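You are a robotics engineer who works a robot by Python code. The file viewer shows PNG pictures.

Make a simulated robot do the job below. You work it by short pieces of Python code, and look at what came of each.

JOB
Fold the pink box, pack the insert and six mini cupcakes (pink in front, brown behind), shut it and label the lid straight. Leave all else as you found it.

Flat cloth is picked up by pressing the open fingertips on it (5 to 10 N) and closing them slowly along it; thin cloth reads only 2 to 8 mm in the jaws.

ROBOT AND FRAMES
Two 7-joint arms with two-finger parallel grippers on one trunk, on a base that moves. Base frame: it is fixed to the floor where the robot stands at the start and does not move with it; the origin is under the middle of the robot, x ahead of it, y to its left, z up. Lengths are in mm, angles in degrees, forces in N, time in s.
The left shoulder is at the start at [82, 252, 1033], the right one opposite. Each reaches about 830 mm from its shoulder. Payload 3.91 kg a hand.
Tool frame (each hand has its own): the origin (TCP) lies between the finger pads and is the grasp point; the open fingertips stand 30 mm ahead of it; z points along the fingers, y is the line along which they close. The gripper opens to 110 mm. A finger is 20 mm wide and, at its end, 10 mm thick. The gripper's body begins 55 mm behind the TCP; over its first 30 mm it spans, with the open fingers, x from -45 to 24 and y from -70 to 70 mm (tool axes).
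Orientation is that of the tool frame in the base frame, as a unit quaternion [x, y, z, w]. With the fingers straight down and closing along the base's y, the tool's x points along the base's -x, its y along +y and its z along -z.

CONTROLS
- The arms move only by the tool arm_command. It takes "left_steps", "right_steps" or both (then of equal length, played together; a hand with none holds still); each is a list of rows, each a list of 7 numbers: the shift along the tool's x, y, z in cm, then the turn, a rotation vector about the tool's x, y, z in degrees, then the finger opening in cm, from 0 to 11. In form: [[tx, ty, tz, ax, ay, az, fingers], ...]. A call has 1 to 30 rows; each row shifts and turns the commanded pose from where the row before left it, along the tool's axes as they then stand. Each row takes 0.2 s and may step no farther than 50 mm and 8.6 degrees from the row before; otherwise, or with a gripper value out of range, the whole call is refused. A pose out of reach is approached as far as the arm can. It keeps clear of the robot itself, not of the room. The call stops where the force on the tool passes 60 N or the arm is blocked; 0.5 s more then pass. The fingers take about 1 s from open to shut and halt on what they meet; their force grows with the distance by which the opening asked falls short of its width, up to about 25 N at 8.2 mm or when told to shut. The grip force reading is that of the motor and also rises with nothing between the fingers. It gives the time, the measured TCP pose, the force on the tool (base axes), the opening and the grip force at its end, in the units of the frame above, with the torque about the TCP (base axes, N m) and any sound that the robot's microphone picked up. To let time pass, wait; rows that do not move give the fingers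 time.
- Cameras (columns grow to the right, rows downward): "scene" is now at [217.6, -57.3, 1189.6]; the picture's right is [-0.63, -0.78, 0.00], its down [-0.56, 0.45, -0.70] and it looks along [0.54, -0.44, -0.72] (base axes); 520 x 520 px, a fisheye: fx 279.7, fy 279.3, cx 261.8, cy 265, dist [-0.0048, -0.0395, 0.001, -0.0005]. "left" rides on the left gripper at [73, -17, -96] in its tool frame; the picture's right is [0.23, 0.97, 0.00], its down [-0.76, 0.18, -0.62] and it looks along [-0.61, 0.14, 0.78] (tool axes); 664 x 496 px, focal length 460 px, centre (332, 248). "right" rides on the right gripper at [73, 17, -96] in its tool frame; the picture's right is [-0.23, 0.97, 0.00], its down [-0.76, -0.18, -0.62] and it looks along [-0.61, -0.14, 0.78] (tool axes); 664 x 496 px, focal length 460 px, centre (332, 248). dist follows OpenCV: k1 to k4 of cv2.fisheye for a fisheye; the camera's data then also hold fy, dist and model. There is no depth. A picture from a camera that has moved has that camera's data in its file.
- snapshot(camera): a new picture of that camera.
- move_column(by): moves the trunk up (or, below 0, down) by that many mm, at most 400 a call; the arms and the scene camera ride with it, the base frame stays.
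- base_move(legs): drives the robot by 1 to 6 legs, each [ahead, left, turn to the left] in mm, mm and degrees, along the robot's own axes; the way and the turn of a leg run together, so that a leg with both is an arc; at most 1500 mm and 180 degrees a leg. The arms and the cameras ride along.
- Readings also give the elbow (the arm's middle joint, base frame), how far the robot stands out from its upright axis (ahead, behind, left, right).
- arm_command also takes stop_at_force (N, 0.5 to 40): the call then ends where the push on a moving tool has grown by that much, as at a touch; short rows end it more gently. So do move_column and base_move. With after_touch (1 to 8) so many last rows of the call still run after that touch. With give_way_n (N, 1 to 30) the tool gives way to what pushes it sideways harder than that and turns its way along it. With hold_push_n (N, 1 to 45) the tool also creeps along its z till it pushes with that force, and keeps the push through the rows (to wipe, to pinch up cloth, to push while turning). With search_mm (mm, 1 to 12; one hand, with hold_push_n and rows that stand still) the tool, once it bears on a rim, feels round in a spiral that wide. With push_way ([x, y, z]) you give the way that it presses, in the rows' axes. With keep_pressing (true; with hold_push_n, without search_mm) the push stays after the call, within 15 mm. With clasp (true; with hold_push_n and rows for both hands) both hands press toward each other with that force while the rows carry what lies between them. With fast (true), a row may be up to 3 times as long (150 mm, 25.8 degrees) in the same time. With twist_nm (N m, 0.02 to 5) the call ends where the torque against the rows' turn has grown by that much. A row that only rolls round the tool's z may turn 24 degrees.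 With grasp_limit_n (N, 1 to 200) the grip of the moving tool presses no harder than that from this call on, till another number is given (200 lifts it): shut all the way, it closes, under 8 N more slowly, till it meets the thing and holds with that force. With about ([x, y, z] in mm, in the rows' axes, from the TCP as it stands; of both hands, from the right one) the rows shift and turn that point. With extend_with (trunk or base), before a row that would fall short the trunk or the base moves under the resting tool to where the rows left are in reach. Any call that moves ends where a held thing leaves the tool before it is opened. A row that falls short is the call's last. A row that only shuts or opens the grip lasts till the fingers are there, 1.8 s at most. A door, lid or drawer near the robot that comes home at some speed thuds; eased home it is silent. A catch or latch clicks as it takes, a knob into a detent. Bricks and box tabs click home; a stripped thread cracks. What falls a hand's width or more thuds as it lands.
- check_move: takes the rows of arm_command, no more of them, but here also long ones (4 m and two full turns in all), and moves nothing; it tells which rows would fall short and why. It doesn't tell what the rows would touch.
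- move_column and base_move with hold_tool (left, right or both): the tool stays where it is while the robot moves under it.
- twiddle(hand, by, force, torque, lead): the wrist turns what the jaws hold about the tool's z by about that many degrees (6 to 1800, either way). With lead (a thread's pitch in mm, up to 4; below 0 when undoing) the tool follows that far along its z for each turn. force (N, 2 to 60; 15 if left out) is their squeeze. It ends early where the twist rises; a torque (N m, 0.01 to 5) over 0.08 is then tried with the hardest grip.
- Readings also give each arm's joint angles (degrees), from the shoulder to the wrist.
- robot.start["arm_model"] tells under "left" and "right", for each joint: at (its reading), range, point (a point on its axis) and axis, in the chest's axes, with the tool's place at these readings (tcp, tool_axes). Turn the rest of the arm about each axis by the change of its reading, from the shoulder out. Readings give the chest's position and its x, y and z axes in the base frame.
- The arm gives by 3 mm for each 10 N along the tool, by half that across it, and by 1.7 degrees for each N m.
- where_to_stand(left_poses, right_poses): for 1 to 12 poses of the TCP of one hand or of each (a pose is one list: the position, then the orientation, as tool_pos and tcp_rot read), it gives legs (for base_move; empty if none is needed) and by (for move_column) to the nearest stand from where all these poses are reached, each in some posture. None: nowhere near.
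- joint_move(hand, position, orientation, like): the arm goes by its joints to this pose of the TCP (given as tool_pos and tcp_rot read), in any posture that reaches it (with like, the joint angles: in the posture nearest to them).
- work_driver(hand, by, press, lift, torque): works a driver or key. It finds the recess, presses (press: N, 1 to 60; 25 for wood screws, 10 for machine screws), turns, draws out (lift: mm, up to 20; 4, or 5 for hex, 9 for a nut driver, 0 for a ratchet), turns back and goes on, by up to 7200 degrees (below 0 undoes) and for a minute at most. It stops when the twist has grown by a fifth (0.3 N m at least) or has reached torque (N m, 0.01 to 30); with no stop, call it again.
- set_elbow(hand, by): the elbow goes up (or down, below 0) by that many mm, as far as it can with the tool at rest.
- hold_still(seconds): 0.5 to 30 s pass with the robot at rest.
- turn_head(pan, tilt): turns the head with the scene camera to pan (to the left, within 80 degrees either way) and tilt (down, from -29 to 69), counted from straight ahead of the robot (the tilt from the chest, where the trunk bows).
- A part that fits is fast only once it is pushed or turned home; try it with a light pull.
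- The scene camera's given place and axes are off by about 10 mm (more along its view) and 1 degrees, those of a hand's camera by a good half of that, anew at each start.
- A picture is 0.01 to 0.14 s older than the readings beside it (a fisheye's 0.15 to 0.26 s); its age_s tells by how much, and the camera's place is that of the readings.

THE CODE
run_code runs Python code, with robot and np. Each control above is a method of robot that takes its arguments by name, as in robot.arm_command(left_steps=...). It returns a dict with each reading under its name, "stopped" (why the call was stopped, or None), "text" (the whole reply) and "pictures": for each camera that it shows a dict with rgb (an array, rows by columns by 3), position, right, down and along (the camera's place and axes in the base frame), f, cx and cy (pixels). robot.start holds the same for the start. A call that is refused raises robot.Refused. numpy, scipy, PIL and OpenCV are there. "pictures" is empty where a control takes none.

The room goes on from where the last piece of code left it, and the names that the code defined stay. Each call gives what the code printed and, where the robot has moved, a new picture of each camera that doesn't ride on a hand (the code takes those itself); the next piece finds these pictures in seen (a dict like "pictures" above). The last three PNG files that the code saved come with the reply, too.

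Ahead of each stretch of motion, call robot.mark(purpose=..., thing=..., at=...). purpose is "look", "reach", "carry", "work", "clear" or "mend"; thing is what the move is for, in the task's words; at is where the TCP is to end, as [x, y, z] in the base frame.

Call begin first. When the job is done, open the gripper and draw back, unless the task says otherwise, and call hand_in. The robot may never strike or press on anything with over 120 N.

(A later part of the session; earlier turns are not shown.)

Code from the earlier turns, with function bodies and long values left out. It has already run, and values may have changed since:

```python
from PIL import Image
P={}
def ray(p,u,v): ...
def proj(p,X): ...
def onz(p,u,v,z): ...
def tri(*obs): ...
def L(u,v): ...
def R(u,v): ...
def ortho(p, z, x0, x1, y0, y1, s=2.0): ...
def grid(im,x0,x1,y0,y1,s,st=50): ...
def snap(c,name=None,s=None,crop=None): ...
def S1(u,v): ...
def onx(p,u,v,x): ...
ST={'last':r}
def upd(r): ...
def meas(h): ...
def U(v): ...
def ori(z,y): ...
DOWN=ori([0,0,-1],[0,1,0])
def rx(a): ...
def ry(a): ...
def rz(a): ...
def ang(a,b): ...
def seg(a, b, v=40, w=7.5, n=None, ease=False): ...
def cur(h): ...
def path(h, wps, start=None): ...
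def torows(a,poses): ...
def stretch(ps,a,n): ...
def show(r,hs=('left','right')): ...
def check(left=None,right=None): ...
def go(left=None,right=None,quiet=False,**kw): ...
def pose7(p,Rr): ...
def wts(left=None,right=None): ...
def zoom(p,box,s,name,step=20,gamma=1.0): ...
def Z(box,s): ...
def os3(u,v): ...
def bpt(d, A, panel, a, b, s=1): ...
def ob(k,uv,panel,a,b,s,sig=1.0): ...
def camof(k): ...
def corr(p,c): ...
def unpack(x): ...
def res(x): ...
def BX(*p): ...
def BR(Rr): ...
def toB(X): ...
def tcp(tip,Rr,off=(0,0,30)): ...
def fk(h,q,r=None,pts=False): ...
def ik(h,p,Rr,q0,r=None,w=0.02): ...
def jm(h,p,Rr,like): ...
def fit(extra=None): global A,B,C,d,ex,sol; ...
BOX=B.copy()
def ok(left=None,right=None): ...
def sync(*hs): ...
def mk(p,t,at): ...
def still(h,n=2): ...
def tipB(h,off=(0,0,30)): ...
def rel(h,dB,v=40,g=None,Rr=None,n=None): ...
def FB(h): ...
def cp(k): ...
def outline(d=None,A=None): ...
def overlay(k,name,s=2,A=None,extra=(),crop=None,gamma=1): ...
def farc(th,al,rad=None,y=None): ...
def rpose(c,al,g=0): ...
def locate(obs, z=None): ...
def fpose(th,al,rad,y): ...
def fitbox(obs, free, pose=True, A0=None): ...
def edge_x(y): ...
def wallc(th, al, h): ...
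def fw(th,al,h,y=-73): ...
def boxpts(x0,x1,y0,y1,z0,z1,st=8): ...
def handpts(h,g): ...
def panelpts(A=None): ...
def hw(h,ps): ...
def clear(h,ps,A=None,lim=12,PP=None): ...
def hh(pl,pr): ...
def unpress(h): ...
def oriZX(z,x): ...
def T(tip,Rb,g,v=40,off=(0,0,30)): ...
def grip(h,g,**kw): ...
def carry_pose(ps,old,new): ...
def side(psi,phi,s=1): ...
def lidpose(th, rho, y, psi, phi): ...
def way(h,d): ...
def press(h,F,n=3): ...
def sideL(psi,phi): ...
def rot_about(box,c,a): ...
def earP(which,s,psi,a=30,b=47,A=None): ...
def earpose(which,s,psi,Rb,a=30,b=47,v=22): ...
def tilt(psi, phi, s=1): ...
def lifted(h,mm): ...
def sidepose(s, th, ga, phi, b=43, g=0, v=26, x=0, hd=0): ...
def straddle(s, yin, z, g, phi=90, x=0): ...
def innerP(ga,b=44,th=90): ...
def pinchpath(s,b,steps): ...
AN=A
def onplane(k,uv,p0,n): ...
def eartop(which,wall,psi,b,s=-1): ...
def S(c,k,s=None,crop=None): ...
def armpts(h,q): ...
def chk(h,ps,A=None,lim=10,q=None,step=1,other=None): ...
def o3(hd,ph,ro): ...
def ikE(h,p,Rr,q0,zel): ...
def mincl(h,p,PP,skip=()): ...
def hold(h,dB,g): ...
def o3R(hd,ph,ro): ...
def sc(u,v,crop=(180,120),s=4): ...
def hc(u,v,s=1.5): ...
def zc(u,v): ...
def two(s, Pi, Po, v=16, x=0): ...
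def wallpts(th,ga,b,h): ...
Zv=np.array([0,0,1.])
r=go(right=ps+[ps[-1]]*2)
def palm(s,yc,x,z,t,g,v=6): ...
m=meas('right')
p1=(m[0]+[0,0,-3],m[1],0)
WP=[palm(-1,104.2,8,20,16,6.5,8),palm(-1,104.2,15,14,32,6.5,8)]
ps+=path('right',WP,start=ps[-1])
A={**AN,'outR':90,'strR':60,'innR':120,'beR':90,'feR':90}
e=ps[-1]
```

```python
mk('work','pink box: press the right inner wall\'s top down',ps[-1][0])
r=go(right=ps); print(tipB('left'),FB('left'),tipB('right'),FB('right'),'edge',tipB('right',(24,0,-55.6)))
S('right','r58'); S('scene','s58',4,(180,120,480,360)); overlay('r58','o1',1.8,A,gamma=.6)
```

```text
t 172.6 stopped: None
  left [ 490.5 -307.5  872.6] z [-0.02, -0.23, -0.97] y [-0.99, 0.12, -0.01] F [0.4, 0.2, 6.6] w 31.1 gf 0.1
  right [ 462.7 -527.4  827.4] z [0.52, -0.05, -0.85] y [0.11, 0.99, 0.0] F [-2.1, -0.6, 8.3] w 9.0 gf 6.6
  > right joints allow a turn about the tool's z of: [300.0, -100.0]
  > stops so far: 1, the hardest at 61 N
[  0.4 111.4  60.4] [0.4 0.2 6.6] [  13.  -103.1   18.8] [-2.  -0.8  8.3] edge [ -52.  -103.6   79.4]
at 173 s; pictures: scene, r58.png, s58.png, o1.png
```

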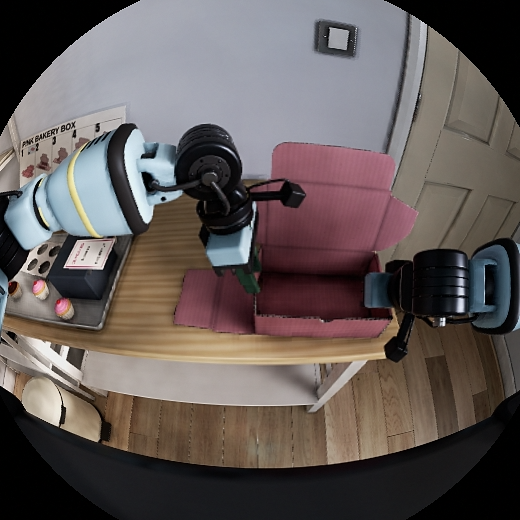

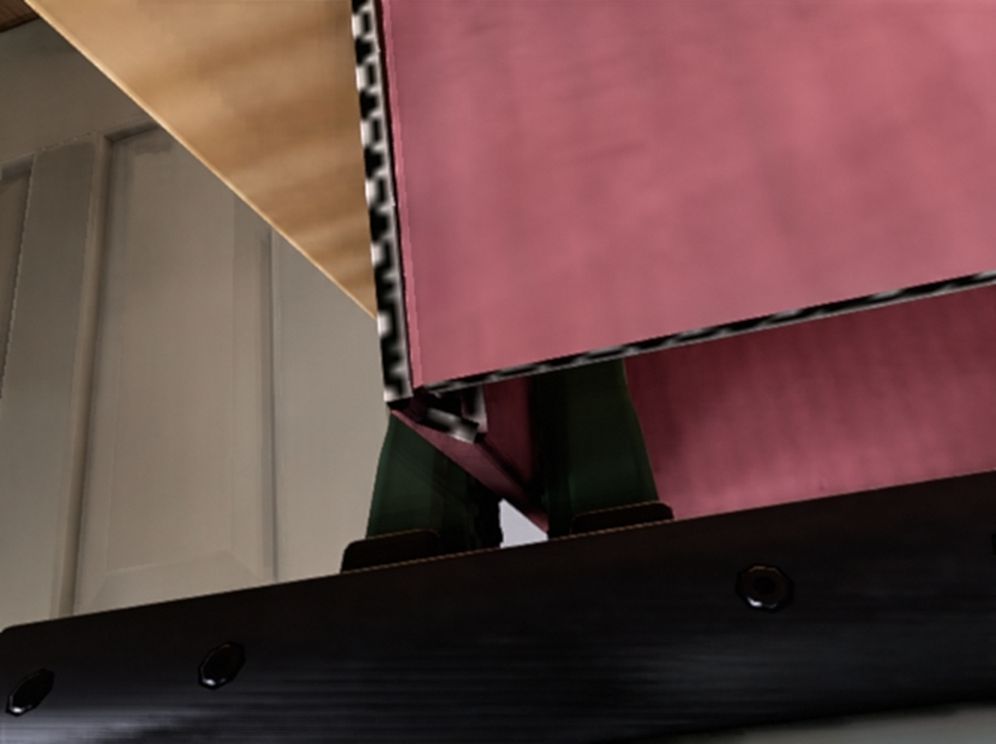

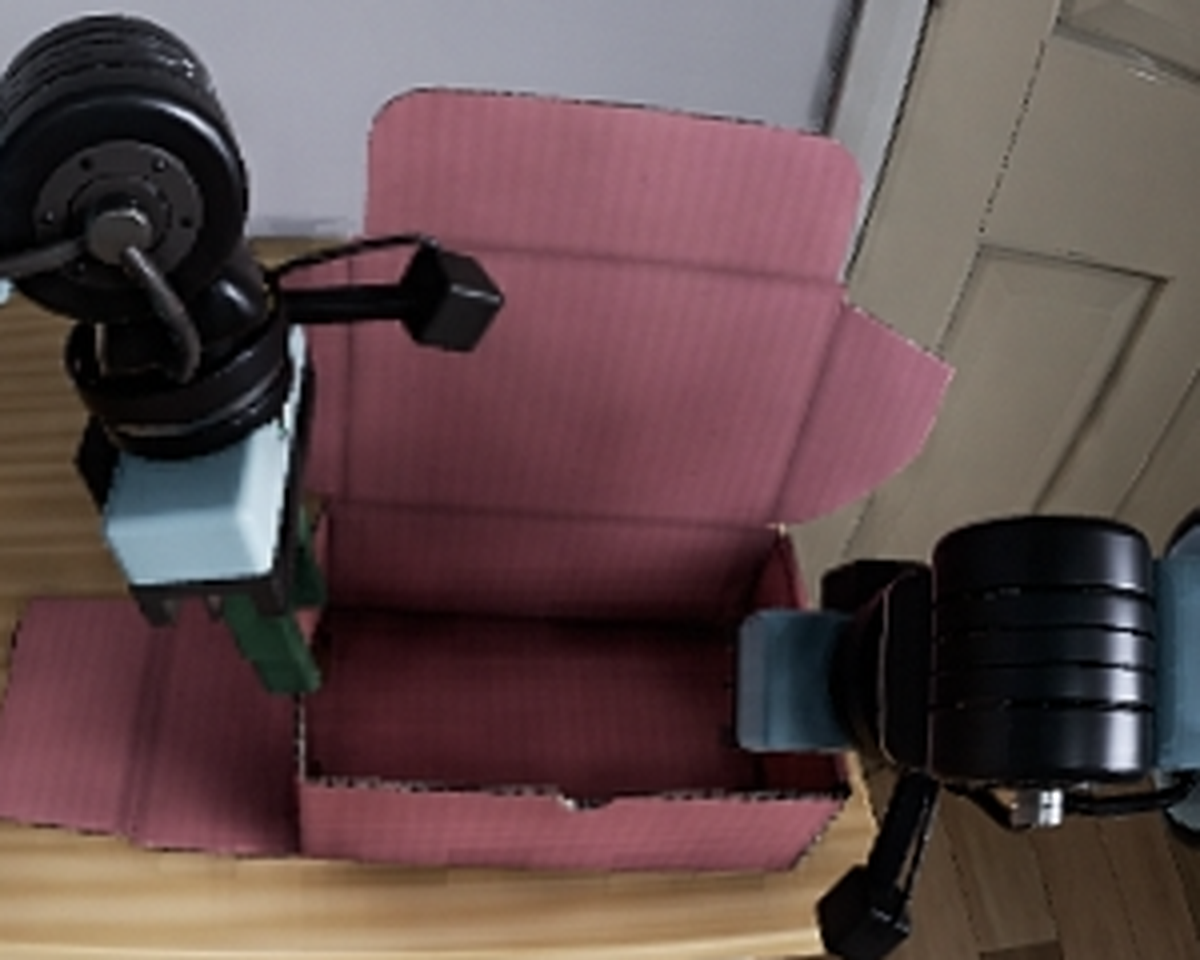

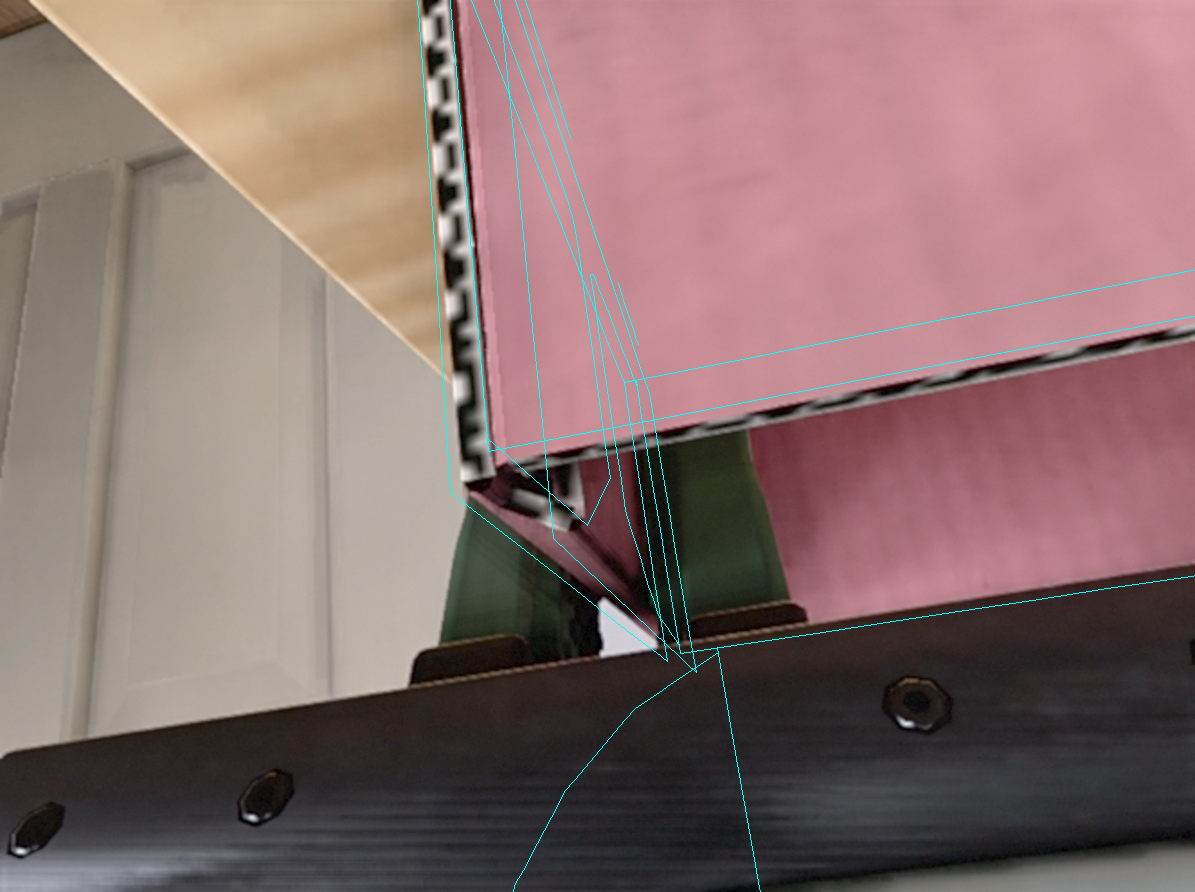

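```python
r=go(right=still('right',4),hold_push_n=32,push_way=way('right',[0,0,-1])); print(tipB('left'),FB('left'),tipB('right'),FB('right'),'edge',tipB('right',(24,0,-55.6)))
S('right','r59')
```

```text
t 173.8 stopped: None
  left [ 490.3 -307.5  872.3] z [-0.02, -0.23, -0.97] y [-0.99, 0.12, -0.01] F [2.3, 0.0, 5.4] w 31.0 gf 0.0
  right [ 462.1 -528.8  814.7] z [0.51, -0.06, -0.86] y [0.11, 0.99, 0.0] F [-0.6, -4.1, 23.4] w 9.7 gf 8.2
  > right joints allow a turn about the tool's z of: [310.0, -100.0]
  > stops so far: 1, the hardest at 61 N
[  0.3 111.5  60.1] [2.3 0.3 5.4] [  12.2 -104.6    5.9] [-0.1 -4.1 23.4] edge [ -52.  -104.8   67.4]
at 174 s; pictures: scene, r59.png
```

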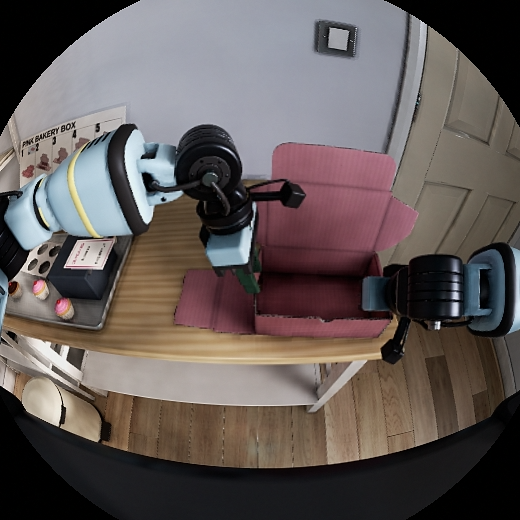

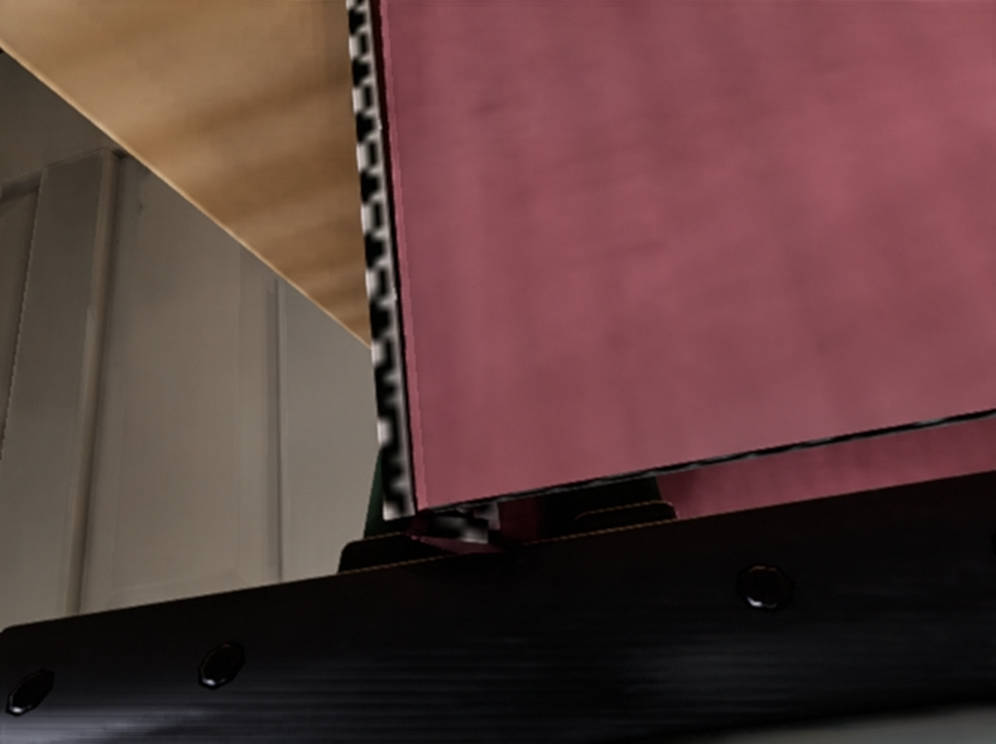

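```python
zoom(P['r59'],(230,300,390,390),7,'o1',step=10,gamma=0.4); zoom(P['r58'],(230,230,390,320),7,'o2',step=10,gamma=0.4); print(ST['last']['text'][-500:])
```

```text
2
right_joint angles: [119.8, 52.6, -97.3, 133.0, -129.7, 82.3, -91.3]
right_elbow: [277.4, -810.4, 1014.8]
right joints allow a turn about the tool's z of: [310.0, -100.0]
trunk travel left (down, up): [-295.0, 220.0]
robot x, y, heading: [-7.1, -298.5, -2.6]
stands out: [555.0, 317.0, 409.0, 565.0]
chest position: [56.7, -302.7, 1045.6]
chest axes: [[0.8304, -0.0361, -0.5559], [0.0432, 0.9991, -0.0002], [0.5554, -0.0239, 0.8312]]
head pan, tilt: [0.0, 50.0]
stops so far: 1, the hardest at 61 N
at 174 s; pictures: o1.png, o2.png
```

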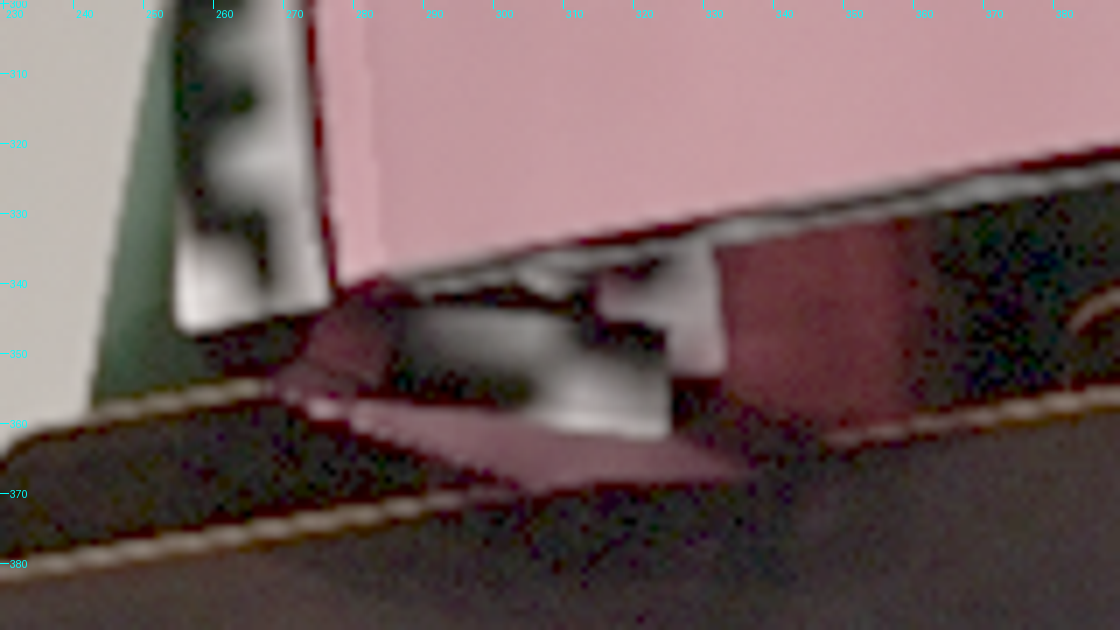

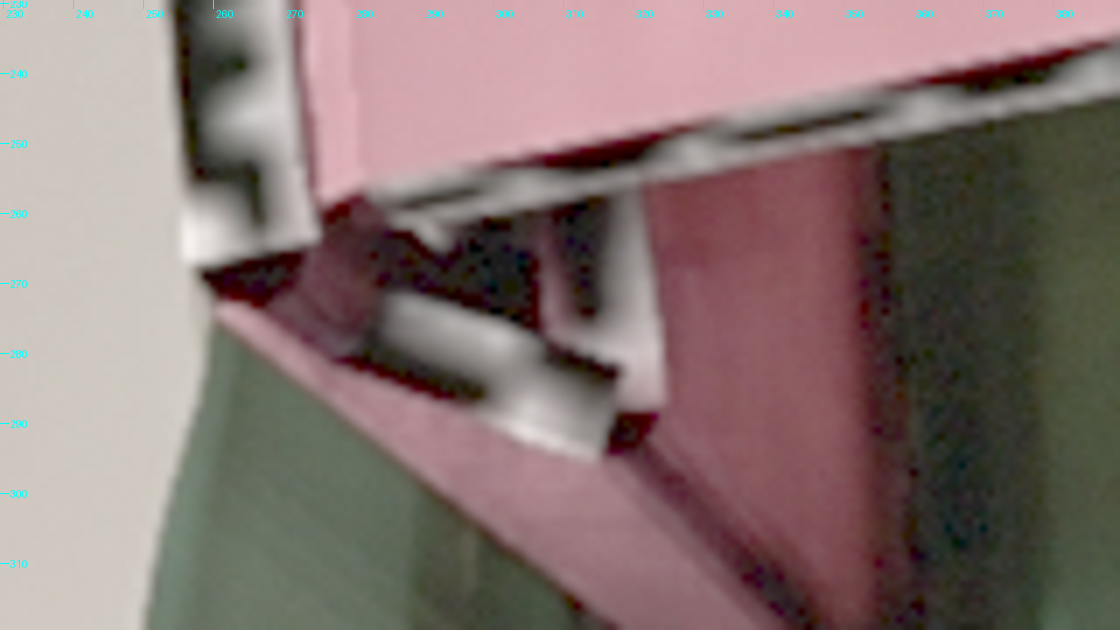

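```python
sync('right'); p,Rr=meas('right'); E=p+Rr.apply([24,0,-55.6]); ps=[]
for t in (2.5,5,7,7,7,7):
    R2=Rr*ry(-t); ps.append((E-R2.apply([24,0,-55.6]),R2,6.5))
print(ps[-1][1].apply([0,0,1]),toB(ps[-1][0]+ps[-1][1].apply([0,0,30])))
if ps[-1][1].apply([0,0,1])[0]>0.58 and ok(right=ps):
    r=go(right=ps,hold_push_n=42,push_way=way('right',[0,0,-1])); print(tipB('left'),FB('left'),tipB('right'),FB('right'),'edge',tipB('right',(24,0,-55.6)))
    S('right','r60'); zoom(P['r60'],(230,300,390,390),7,'o1',step=10,gamma=0.4)
```

```text
[ 0.6 -0.1 -0.8] [  19.2 -104.6   14.1]
t 175.4 stopped: None
  left [ 488.  -305.9  871.9] z [-0.02, -0.23, -0.97] y [-0.99, 0.12, -0.01] F [0.6, 1.4, 5.4] w 31.0 gf 0.0
  right [ 464.8 -527.5  816.2] z [0.57, -0.06, -0.82] y [0.11, 0.99, 0.0] F [-3.7, -7.6, 43.2] w 9.6 gf 8.2
  > right joints allow a turn about the tool's z of: [300.0, -110.0]
  > stops so far: 1, the hardest at 61 N
[ -2.1 112.8  59.7] [0.4 1.5 5.4] [  16.6 -102.9    8.5] [-2.8 -8.  43.2] edge [ -51.9 -103.6   65.2]
at 175 s; pictures: scene, r60.png, o1.png
```

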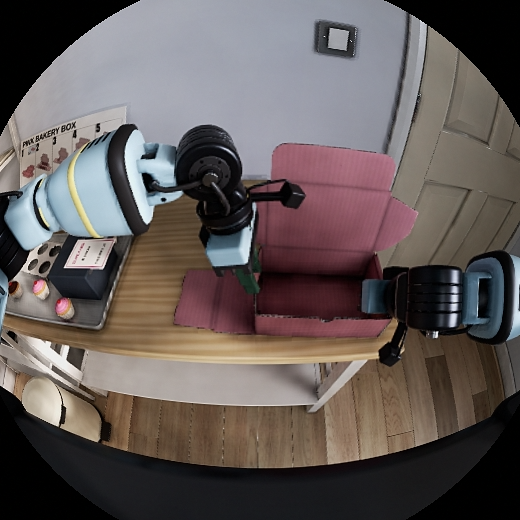

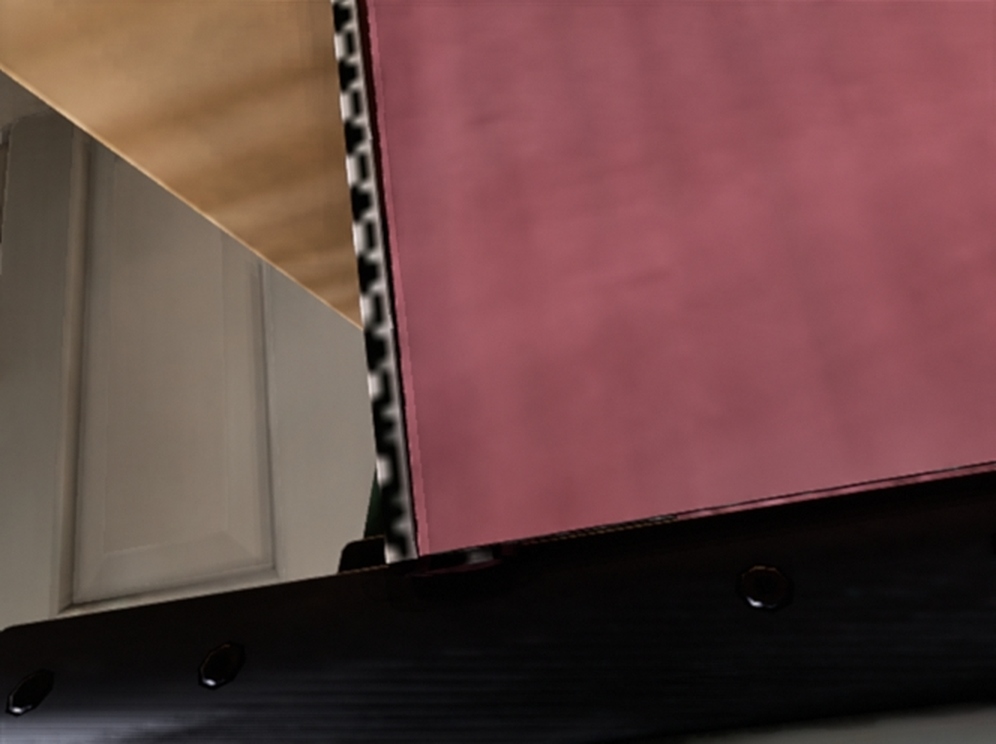

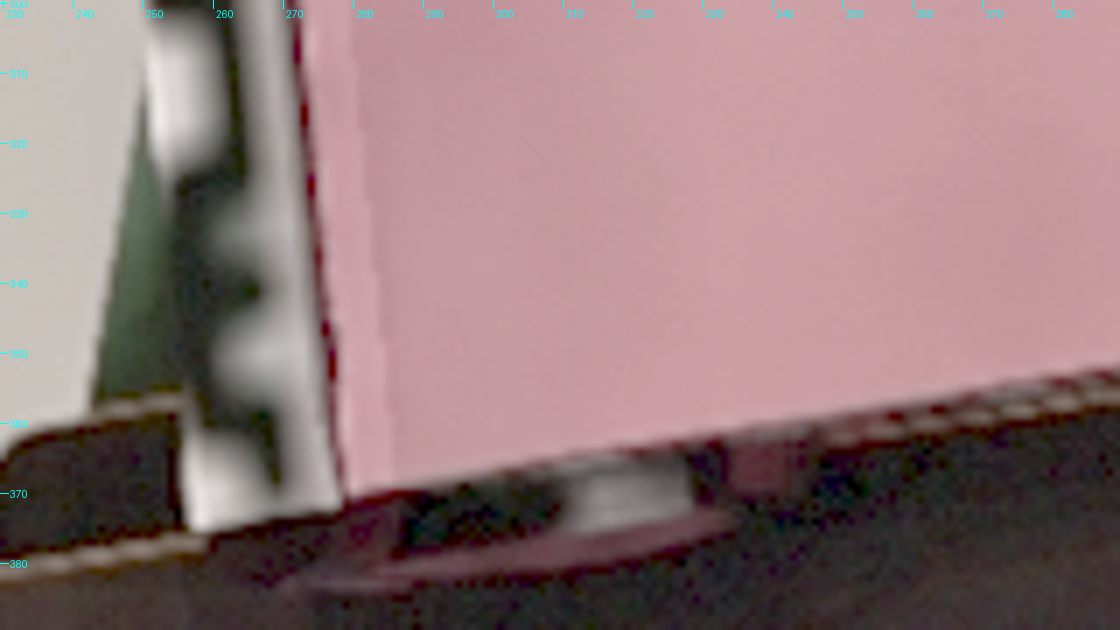

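```python
print(ST['last']['text']); S('scene','s60',7,(290,230,430,360)); S('left','l60')
```

```text
time: 175.4
left_tool_pos: [488.0, -305.9, 871.9]
left_tcp_rot: [-0.658, 0.744, -0.081, -0.082]
left_wrist_force: [0.6, 1.4, 5.4]
left_mean force: [1.01, 0.5, 5.29]
left_ft_torque: [-0.03, 0.01, 0.02]
left_gripper_width: 31.0
left_gripper_force: 0.0
left_joint angles: [125.7, 22.3, -88.6, 99.2, -84.4, 78.9, -17.9]
left_elbow: [410.3, 33.2, 1044.1]
right_tool_pos: [464.8, -527.5, 816.2]
right_tcp_rot: [0.051, 0.953, -0.014, 0.298]
right_wrist_force: [-3.7, -7.6, 43.2]
right_mean force: [-3.26, -7.39, 42.2]
right_ft_torque: [0.12, 2.58, 0.02]
right_gripper_width: 9.6
right_gripper_force: 8.2
right_joint angles: [118.9, 52.9, -97.9, 134.3, -135.3, 82.3, -89.6]
right_elbow: [277.0, -811.0, 1009.7]
right joints allow a turn about the tool's z of: [300.0, -110.0]
trunk travel left (down, up): [-295.0, 220.0]
robot x, y, heading: [-7.2, -298.5, -2.6]
stands out: [554.0, 318.0, 409.0, 566.0]
chest position: [55.5, -302.9, 1045.9]
chest axes: [[0.831, -0.0363, -0.555], [0.0433, 0.9991, -0.0004], [0.5545, -0.0237, 0.8318]]
head pan, tilt: [0.0, 50.0]
stops so far: 1, the hardest at 61 N
at 175 s; pictures: s60.png, l60.png
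```

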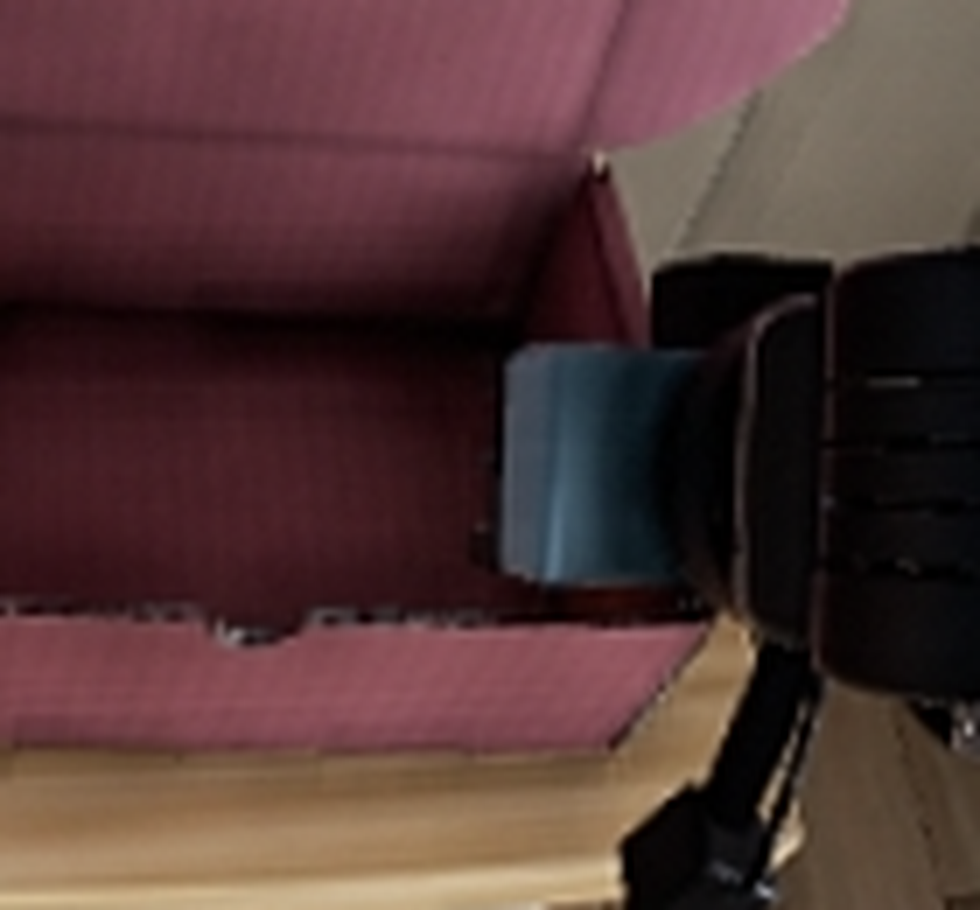

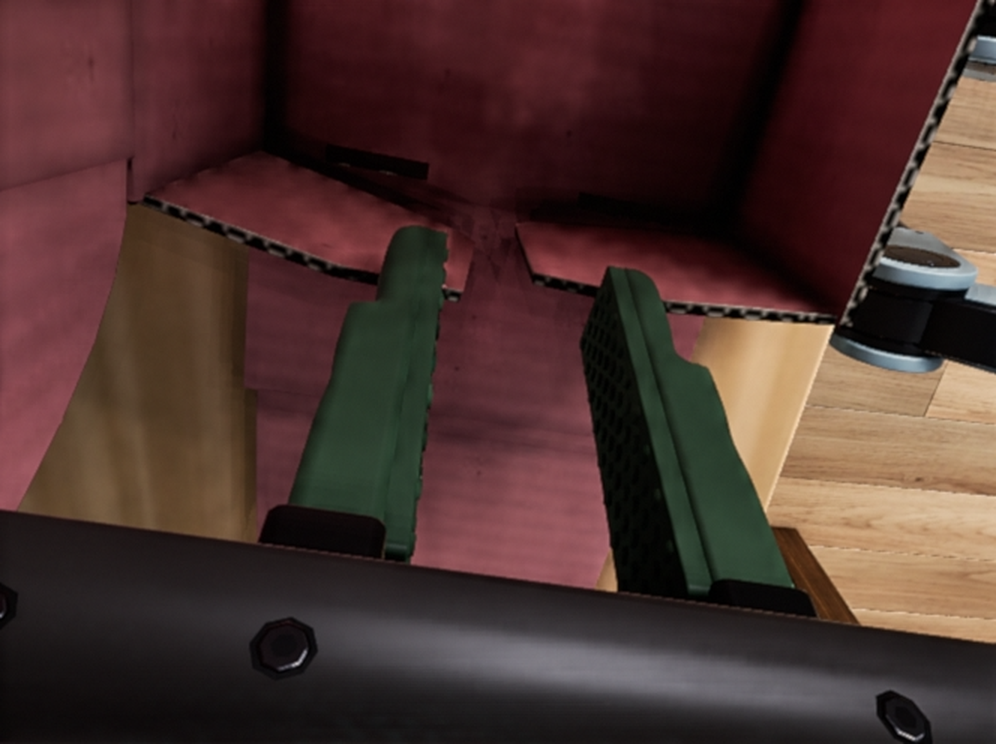

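```python
sync('right'); a=cur('right')
ps=[(a[0]+rz(BOX[3]).apply([0,-0.7,0]),a[1],0)]*4
r=go(right=ps,hold_push_n=42,push_way=way('right',[0,0,-1])); print(tipB('left'),FB('left'),tipB('right'),FB('right'),'edge',tipB('right',(24,0,-55.6)))
S('right','r61'); zoom(P['r61'],(230,300,390,390),7,'o1',step=10,gamma=0.4); print(r['text'][-300:])
```

```text
t 176.6 stopped: None
  left [ 487.9 -305.7  872. ] z [-0.02, -0.23, -0.97] y [-0.99, 0.12, -0.01] F [0.9, 0.9, 5.4] w 31.0 gf 0.0
  right [ 464.8 -527.5  816.3] z [0.57, -0.06, -0.82] y [0.11, 0.99, -0.0] F [0.3, -4.8, 42.4] w 8.8 gf 24.8
  > right joints allow a turn about the tool's z of: [300.0, -110.0]
  > stops so far: 1, the hardest at 61 N
[ -2.3 113.   59.8] [0.8 1.  5.4] [  16.7 -103.1    8.7] [ 0.8 -4.7 42.4] edge [ -52.  -103.3   65.1]
): [-295.0, 220.0]
robot x, y, heading: [-7.1, -298.5, -2.6]
stands out: [554.0, 318.0, 410.0, 566.0]
chest position: [55.8, -302.7, 1045.8]
chest axes: [[0.8309, -0.0363, -0.5552], [0.0432, 0.9991, -0.0007], [0.5547, -0.0234, 0.8317]]
head pan, tilt: [0.0, 50.0]
stops so far: 1, the hardest at 61 N
at 177 s; pictures: scene, r61.png, o1.png
```

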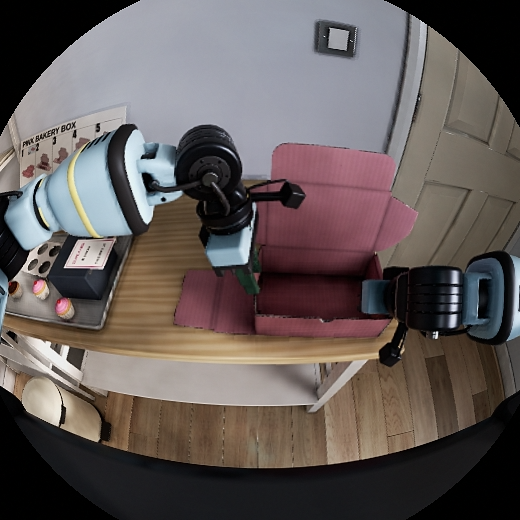

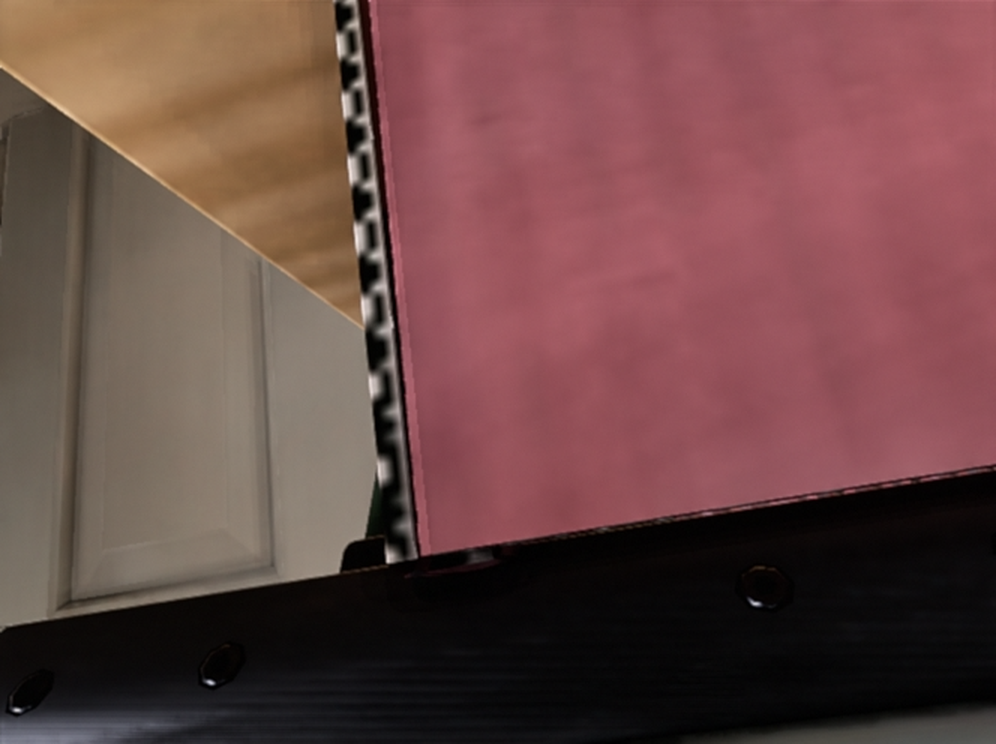

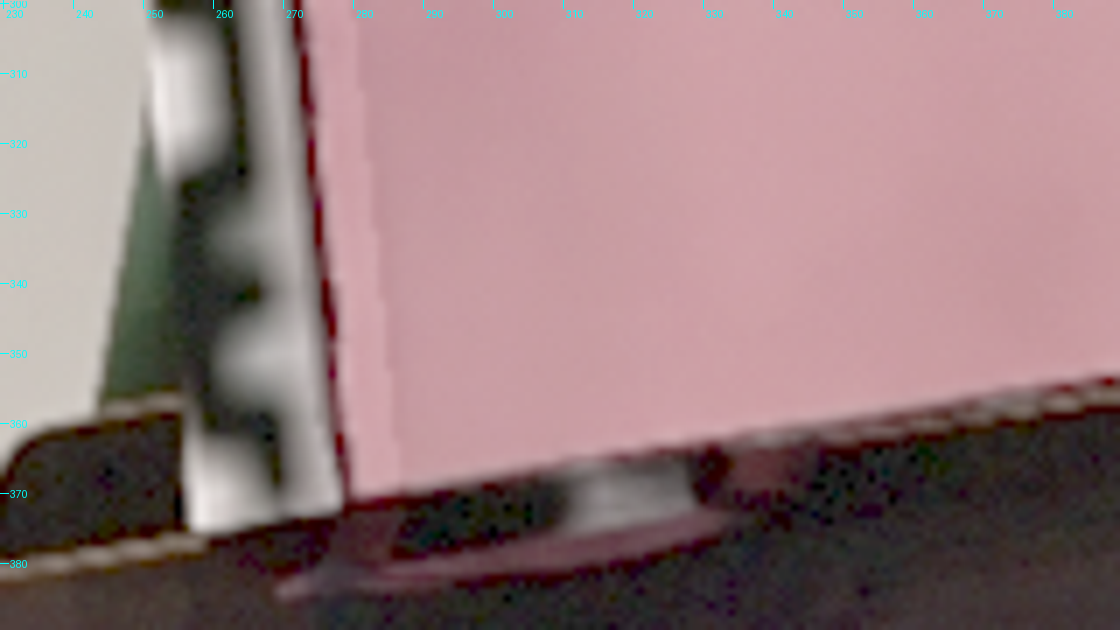

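```python
def S(c,k,s=None,crop=None):
    r=robot.snapshot(camera=c); p=r['pictures'][c]; P[k]=p
    for l in r['text'].split('\n'):
        if any(w in l.lower() for w in ('click','sound','hear','thud')): print('SNAP>',l)
    im=Image.fromarray(p['rgb'])
    if s is None: s=2.5 if c=='scene' else 1.5
    if crop: im=im.crop(crop)
    if s>0: im.resize((int(im.width*s),int(im.height*s)),Image.LANCZOS).save(k+'.png')
    return p
_show=show
def show(r,hs=('left','right')):
    _show(r,hs)
    for l in r['text'].split('\n'):
        if any(w in l.lower() for w in ('click','sound','hear','thud')): print('  !!',l)
sync('right'); p,Rr=meas('right'); E=p+Rr.apply([24,0,-55.6])
def aboutE(dz,t,g): 
    R2=Rr*ry(t); return (E+[0,0,dz]-R2.apply([24,0,-55.6]),R2,g)
ps=[aboutE(8,1,0),aboutE(16,3,0),aboutE(23,5,14),aboutE(30,7,16),aboutE(32,8,16)]
mk('work','pink box: try the right wall\'s lock',ps[-1][0])
r=go(right=ps); print(tipB('left'),FB('left'),tipB('right'),FB('right'),'edge',tipB('right',(24,0,-55.6)))
S('right','r62'); zoom(P['r62'],(230,200,390,340),7,'o1',step=10,gamma=0.4)
```

```text
t 178.6 stopped: None
  left [ 488.5 -306.1  871.7] z [-0.02, -0.23, -0.97] y [-0.99, 0.12, -0.01] F [-2.1, 1.6, 5.3] w 30.6 gf 0.1
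  right [ 460.6 -529.3  823.9] z [0.5, -0.06, -0.86] y [0.11, 0.99, 0.0] F [-0.3, 0.0, 0.4] w 15.8 gf 0.0
  > right joints allow a turn about the tool's z of: [300.0, -100.0]
  > stops so far: 1, the hardest at 61 N
[ -1.8 112.6  59.5] [-2.3  1.4  5.3] [  10.6 -105.3   15. ] [-0.3 -0.   0.4] edge [ -53.2 -105.5   76.9]
at 179 s; pictures: scene, r62.png, o1.png
```

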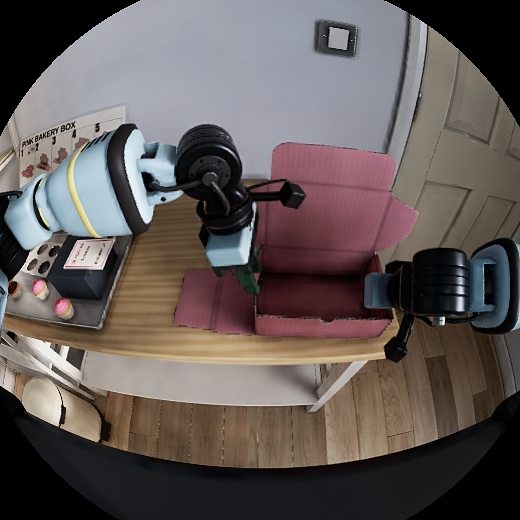

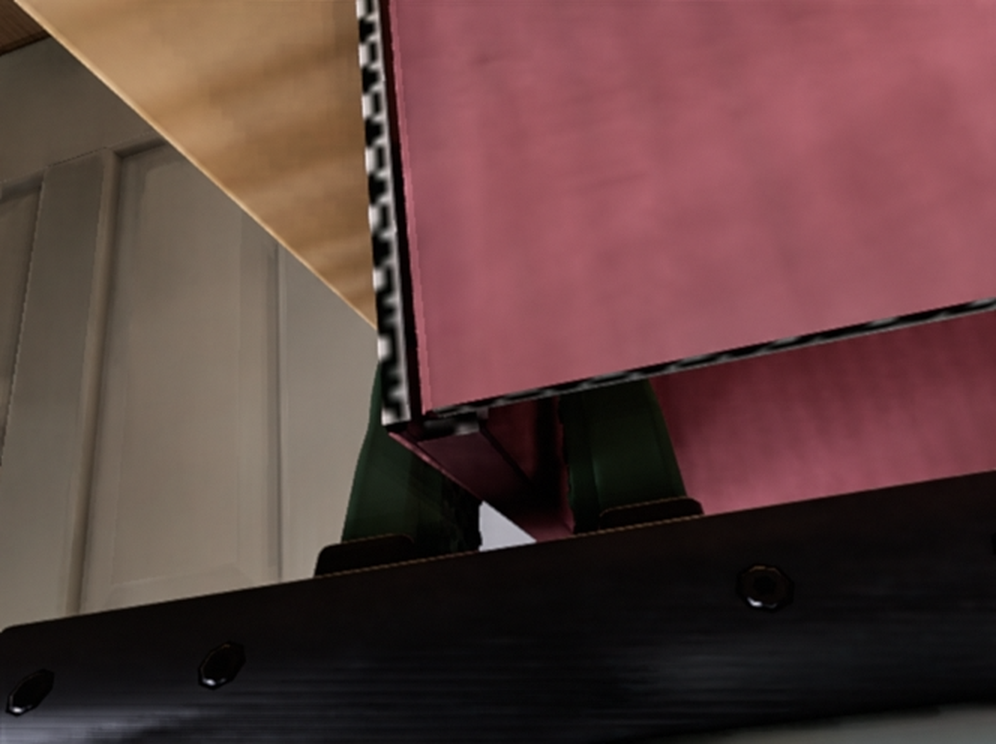

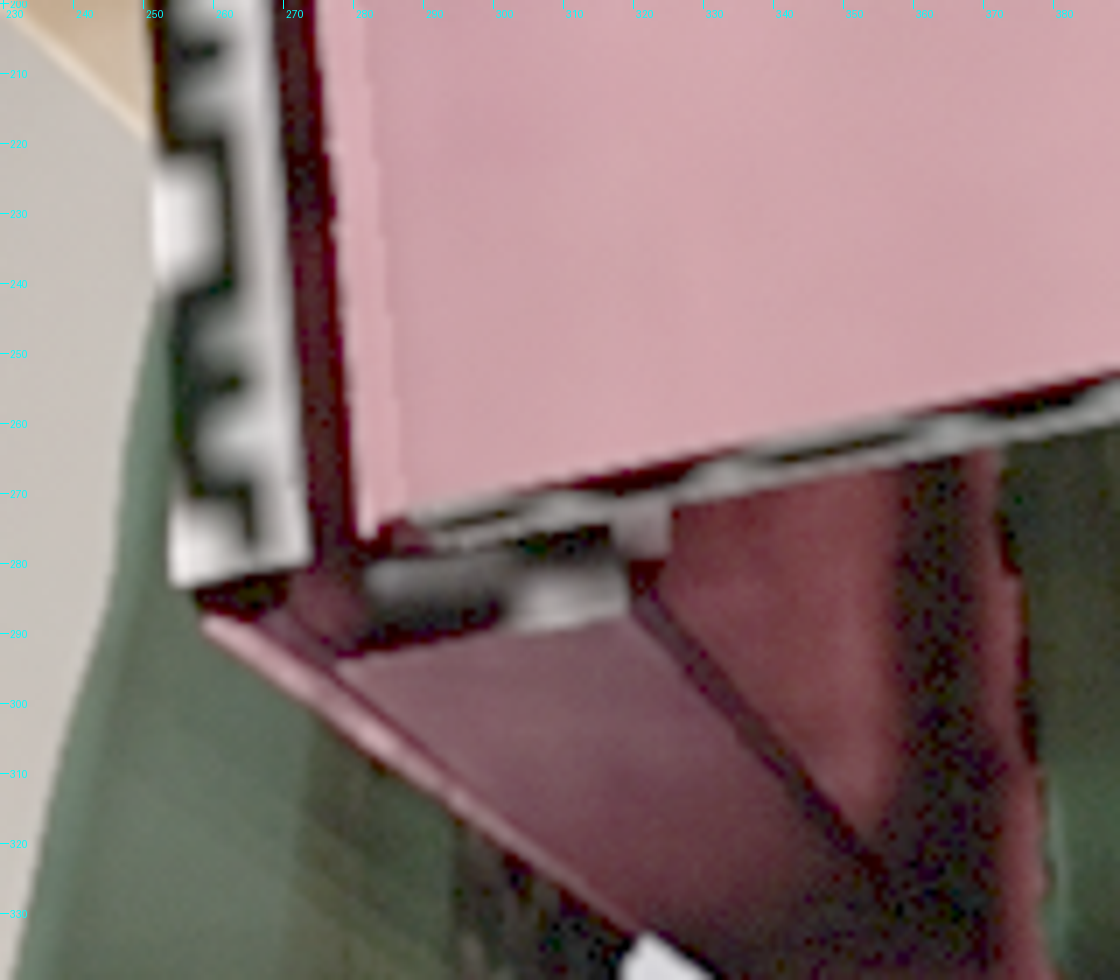

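```python
S('left','l62'); S('scene','s62',4,(160,120,460,360))
AN.update(outR=90,strR=90,innR=90,beR=90,feR=90,front=88.5,back=88)
overlay('r62','o1',1.5)
```

```text
at 179 s; pictures: l62.png, s62.png, o1.png
```

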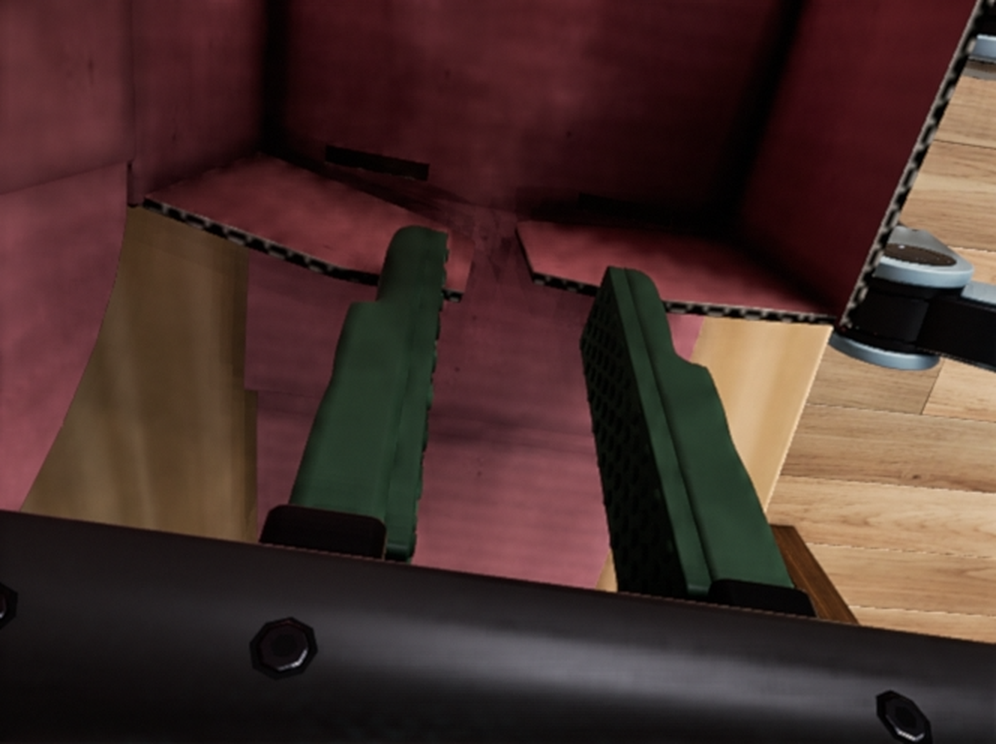

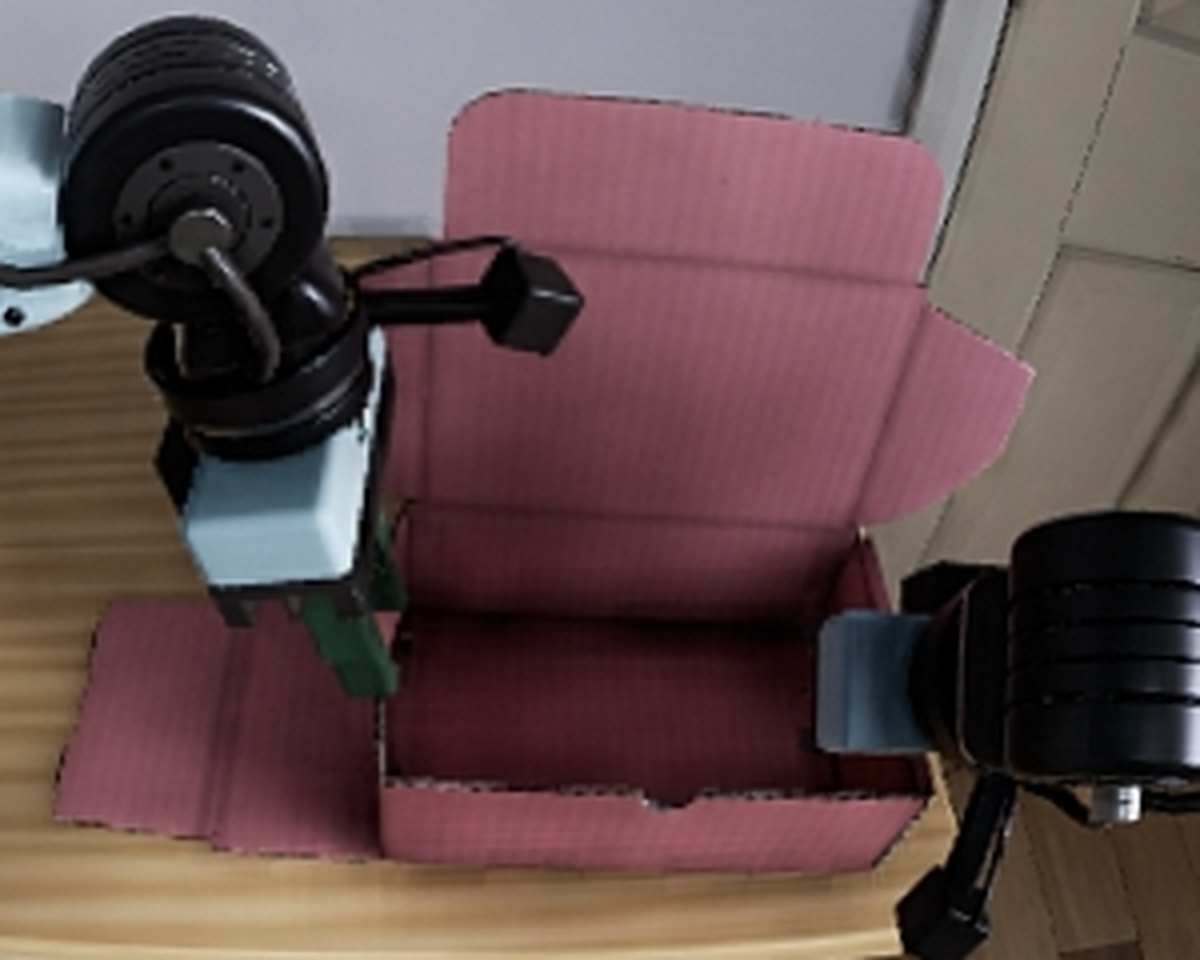

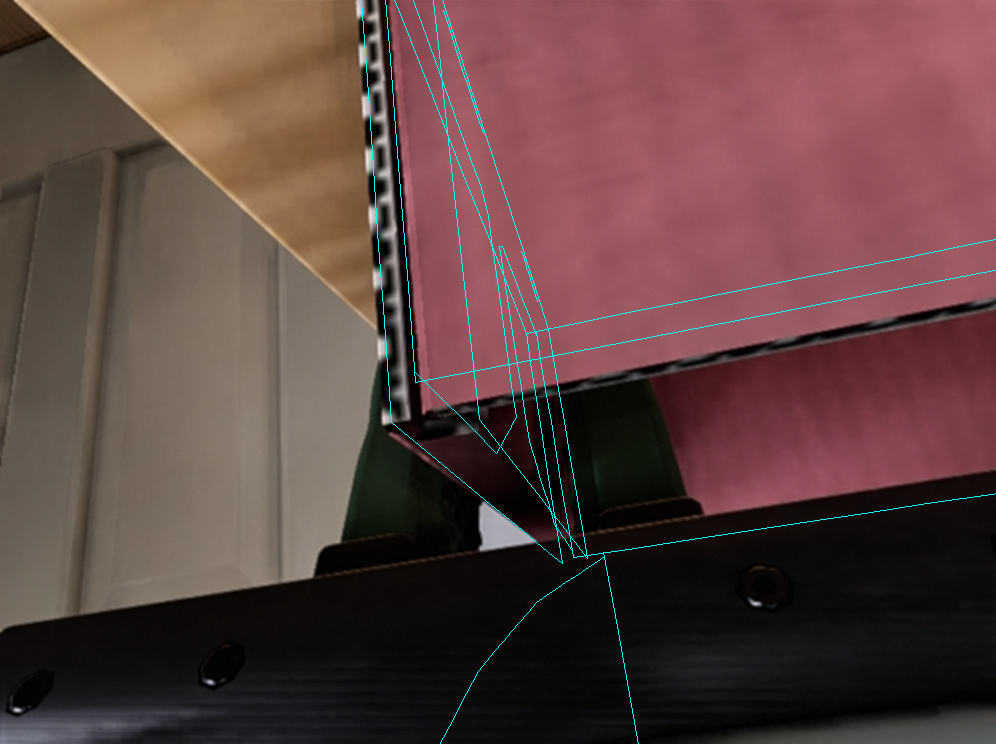

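```python
def s4(u,v): return sc(u,v,(160,120),4)
obs=[('l62',hc(326,153),'base','sa+sl','sy',1),('l62',hc(428,172),'base','sa-sl','sy',1),('l62',hc(580,202),'base','-sa+sl','sy',1),
('l62',hc(146,202),'be',64,0,1),('l62',hc(460,297),'be','Ee','E',1),('l62',hc(534,278),'fe','Ee','E',1),('l62',hc(842,323),'front','Hf','We',1),
('s62',s4(928,800),'front','Hf','We',-1),('s62',s4(384,781),'front','Hf','We',1),('s62',s4(874,869),'base','-D','Ws',-1),
('s62',s4(107,602),'inn','Di1','Hi',1),('s62',s4(54,819),'inn','-Di1','Hi',1),
('s62',s4(924,286),'lid','Ld','Lw',-1),('s62',s4(866,531),'back','Hb','We',-1),('r62',hc(397,422),'out','-Do','Ho',-1)]
b_,A_=fitbox(obs,['front','back','lid','beL','feL'])
BOX[[0,1,3]]=b_; AN.update(A_); print(tipB('left'),tipB('right'))
```

```text
pose [ 479.2 -424.8   -5.7] {'front': 89.8, 'back': 87.0, 'lid': -2.4, 'beL': 77.6, 'feL': 83.7} res [ 2.8 -1.   1.7 -0.4  0.6 -0.4  0.3 -5.5  0.2  0.1  1.4  0.1 -1.   1.7
 -0.3 -1.2 -0.1 -0.7  0.2  0.1  1.5 -1.   0.3 -1.3  1.4 -0.8 -0.5  0.
  2.4  7.4]
[ -2.6 112.1  59.5] [   7.1 -106.    15. ]
at 179 s; pictures: none, as the robot has not moved
```

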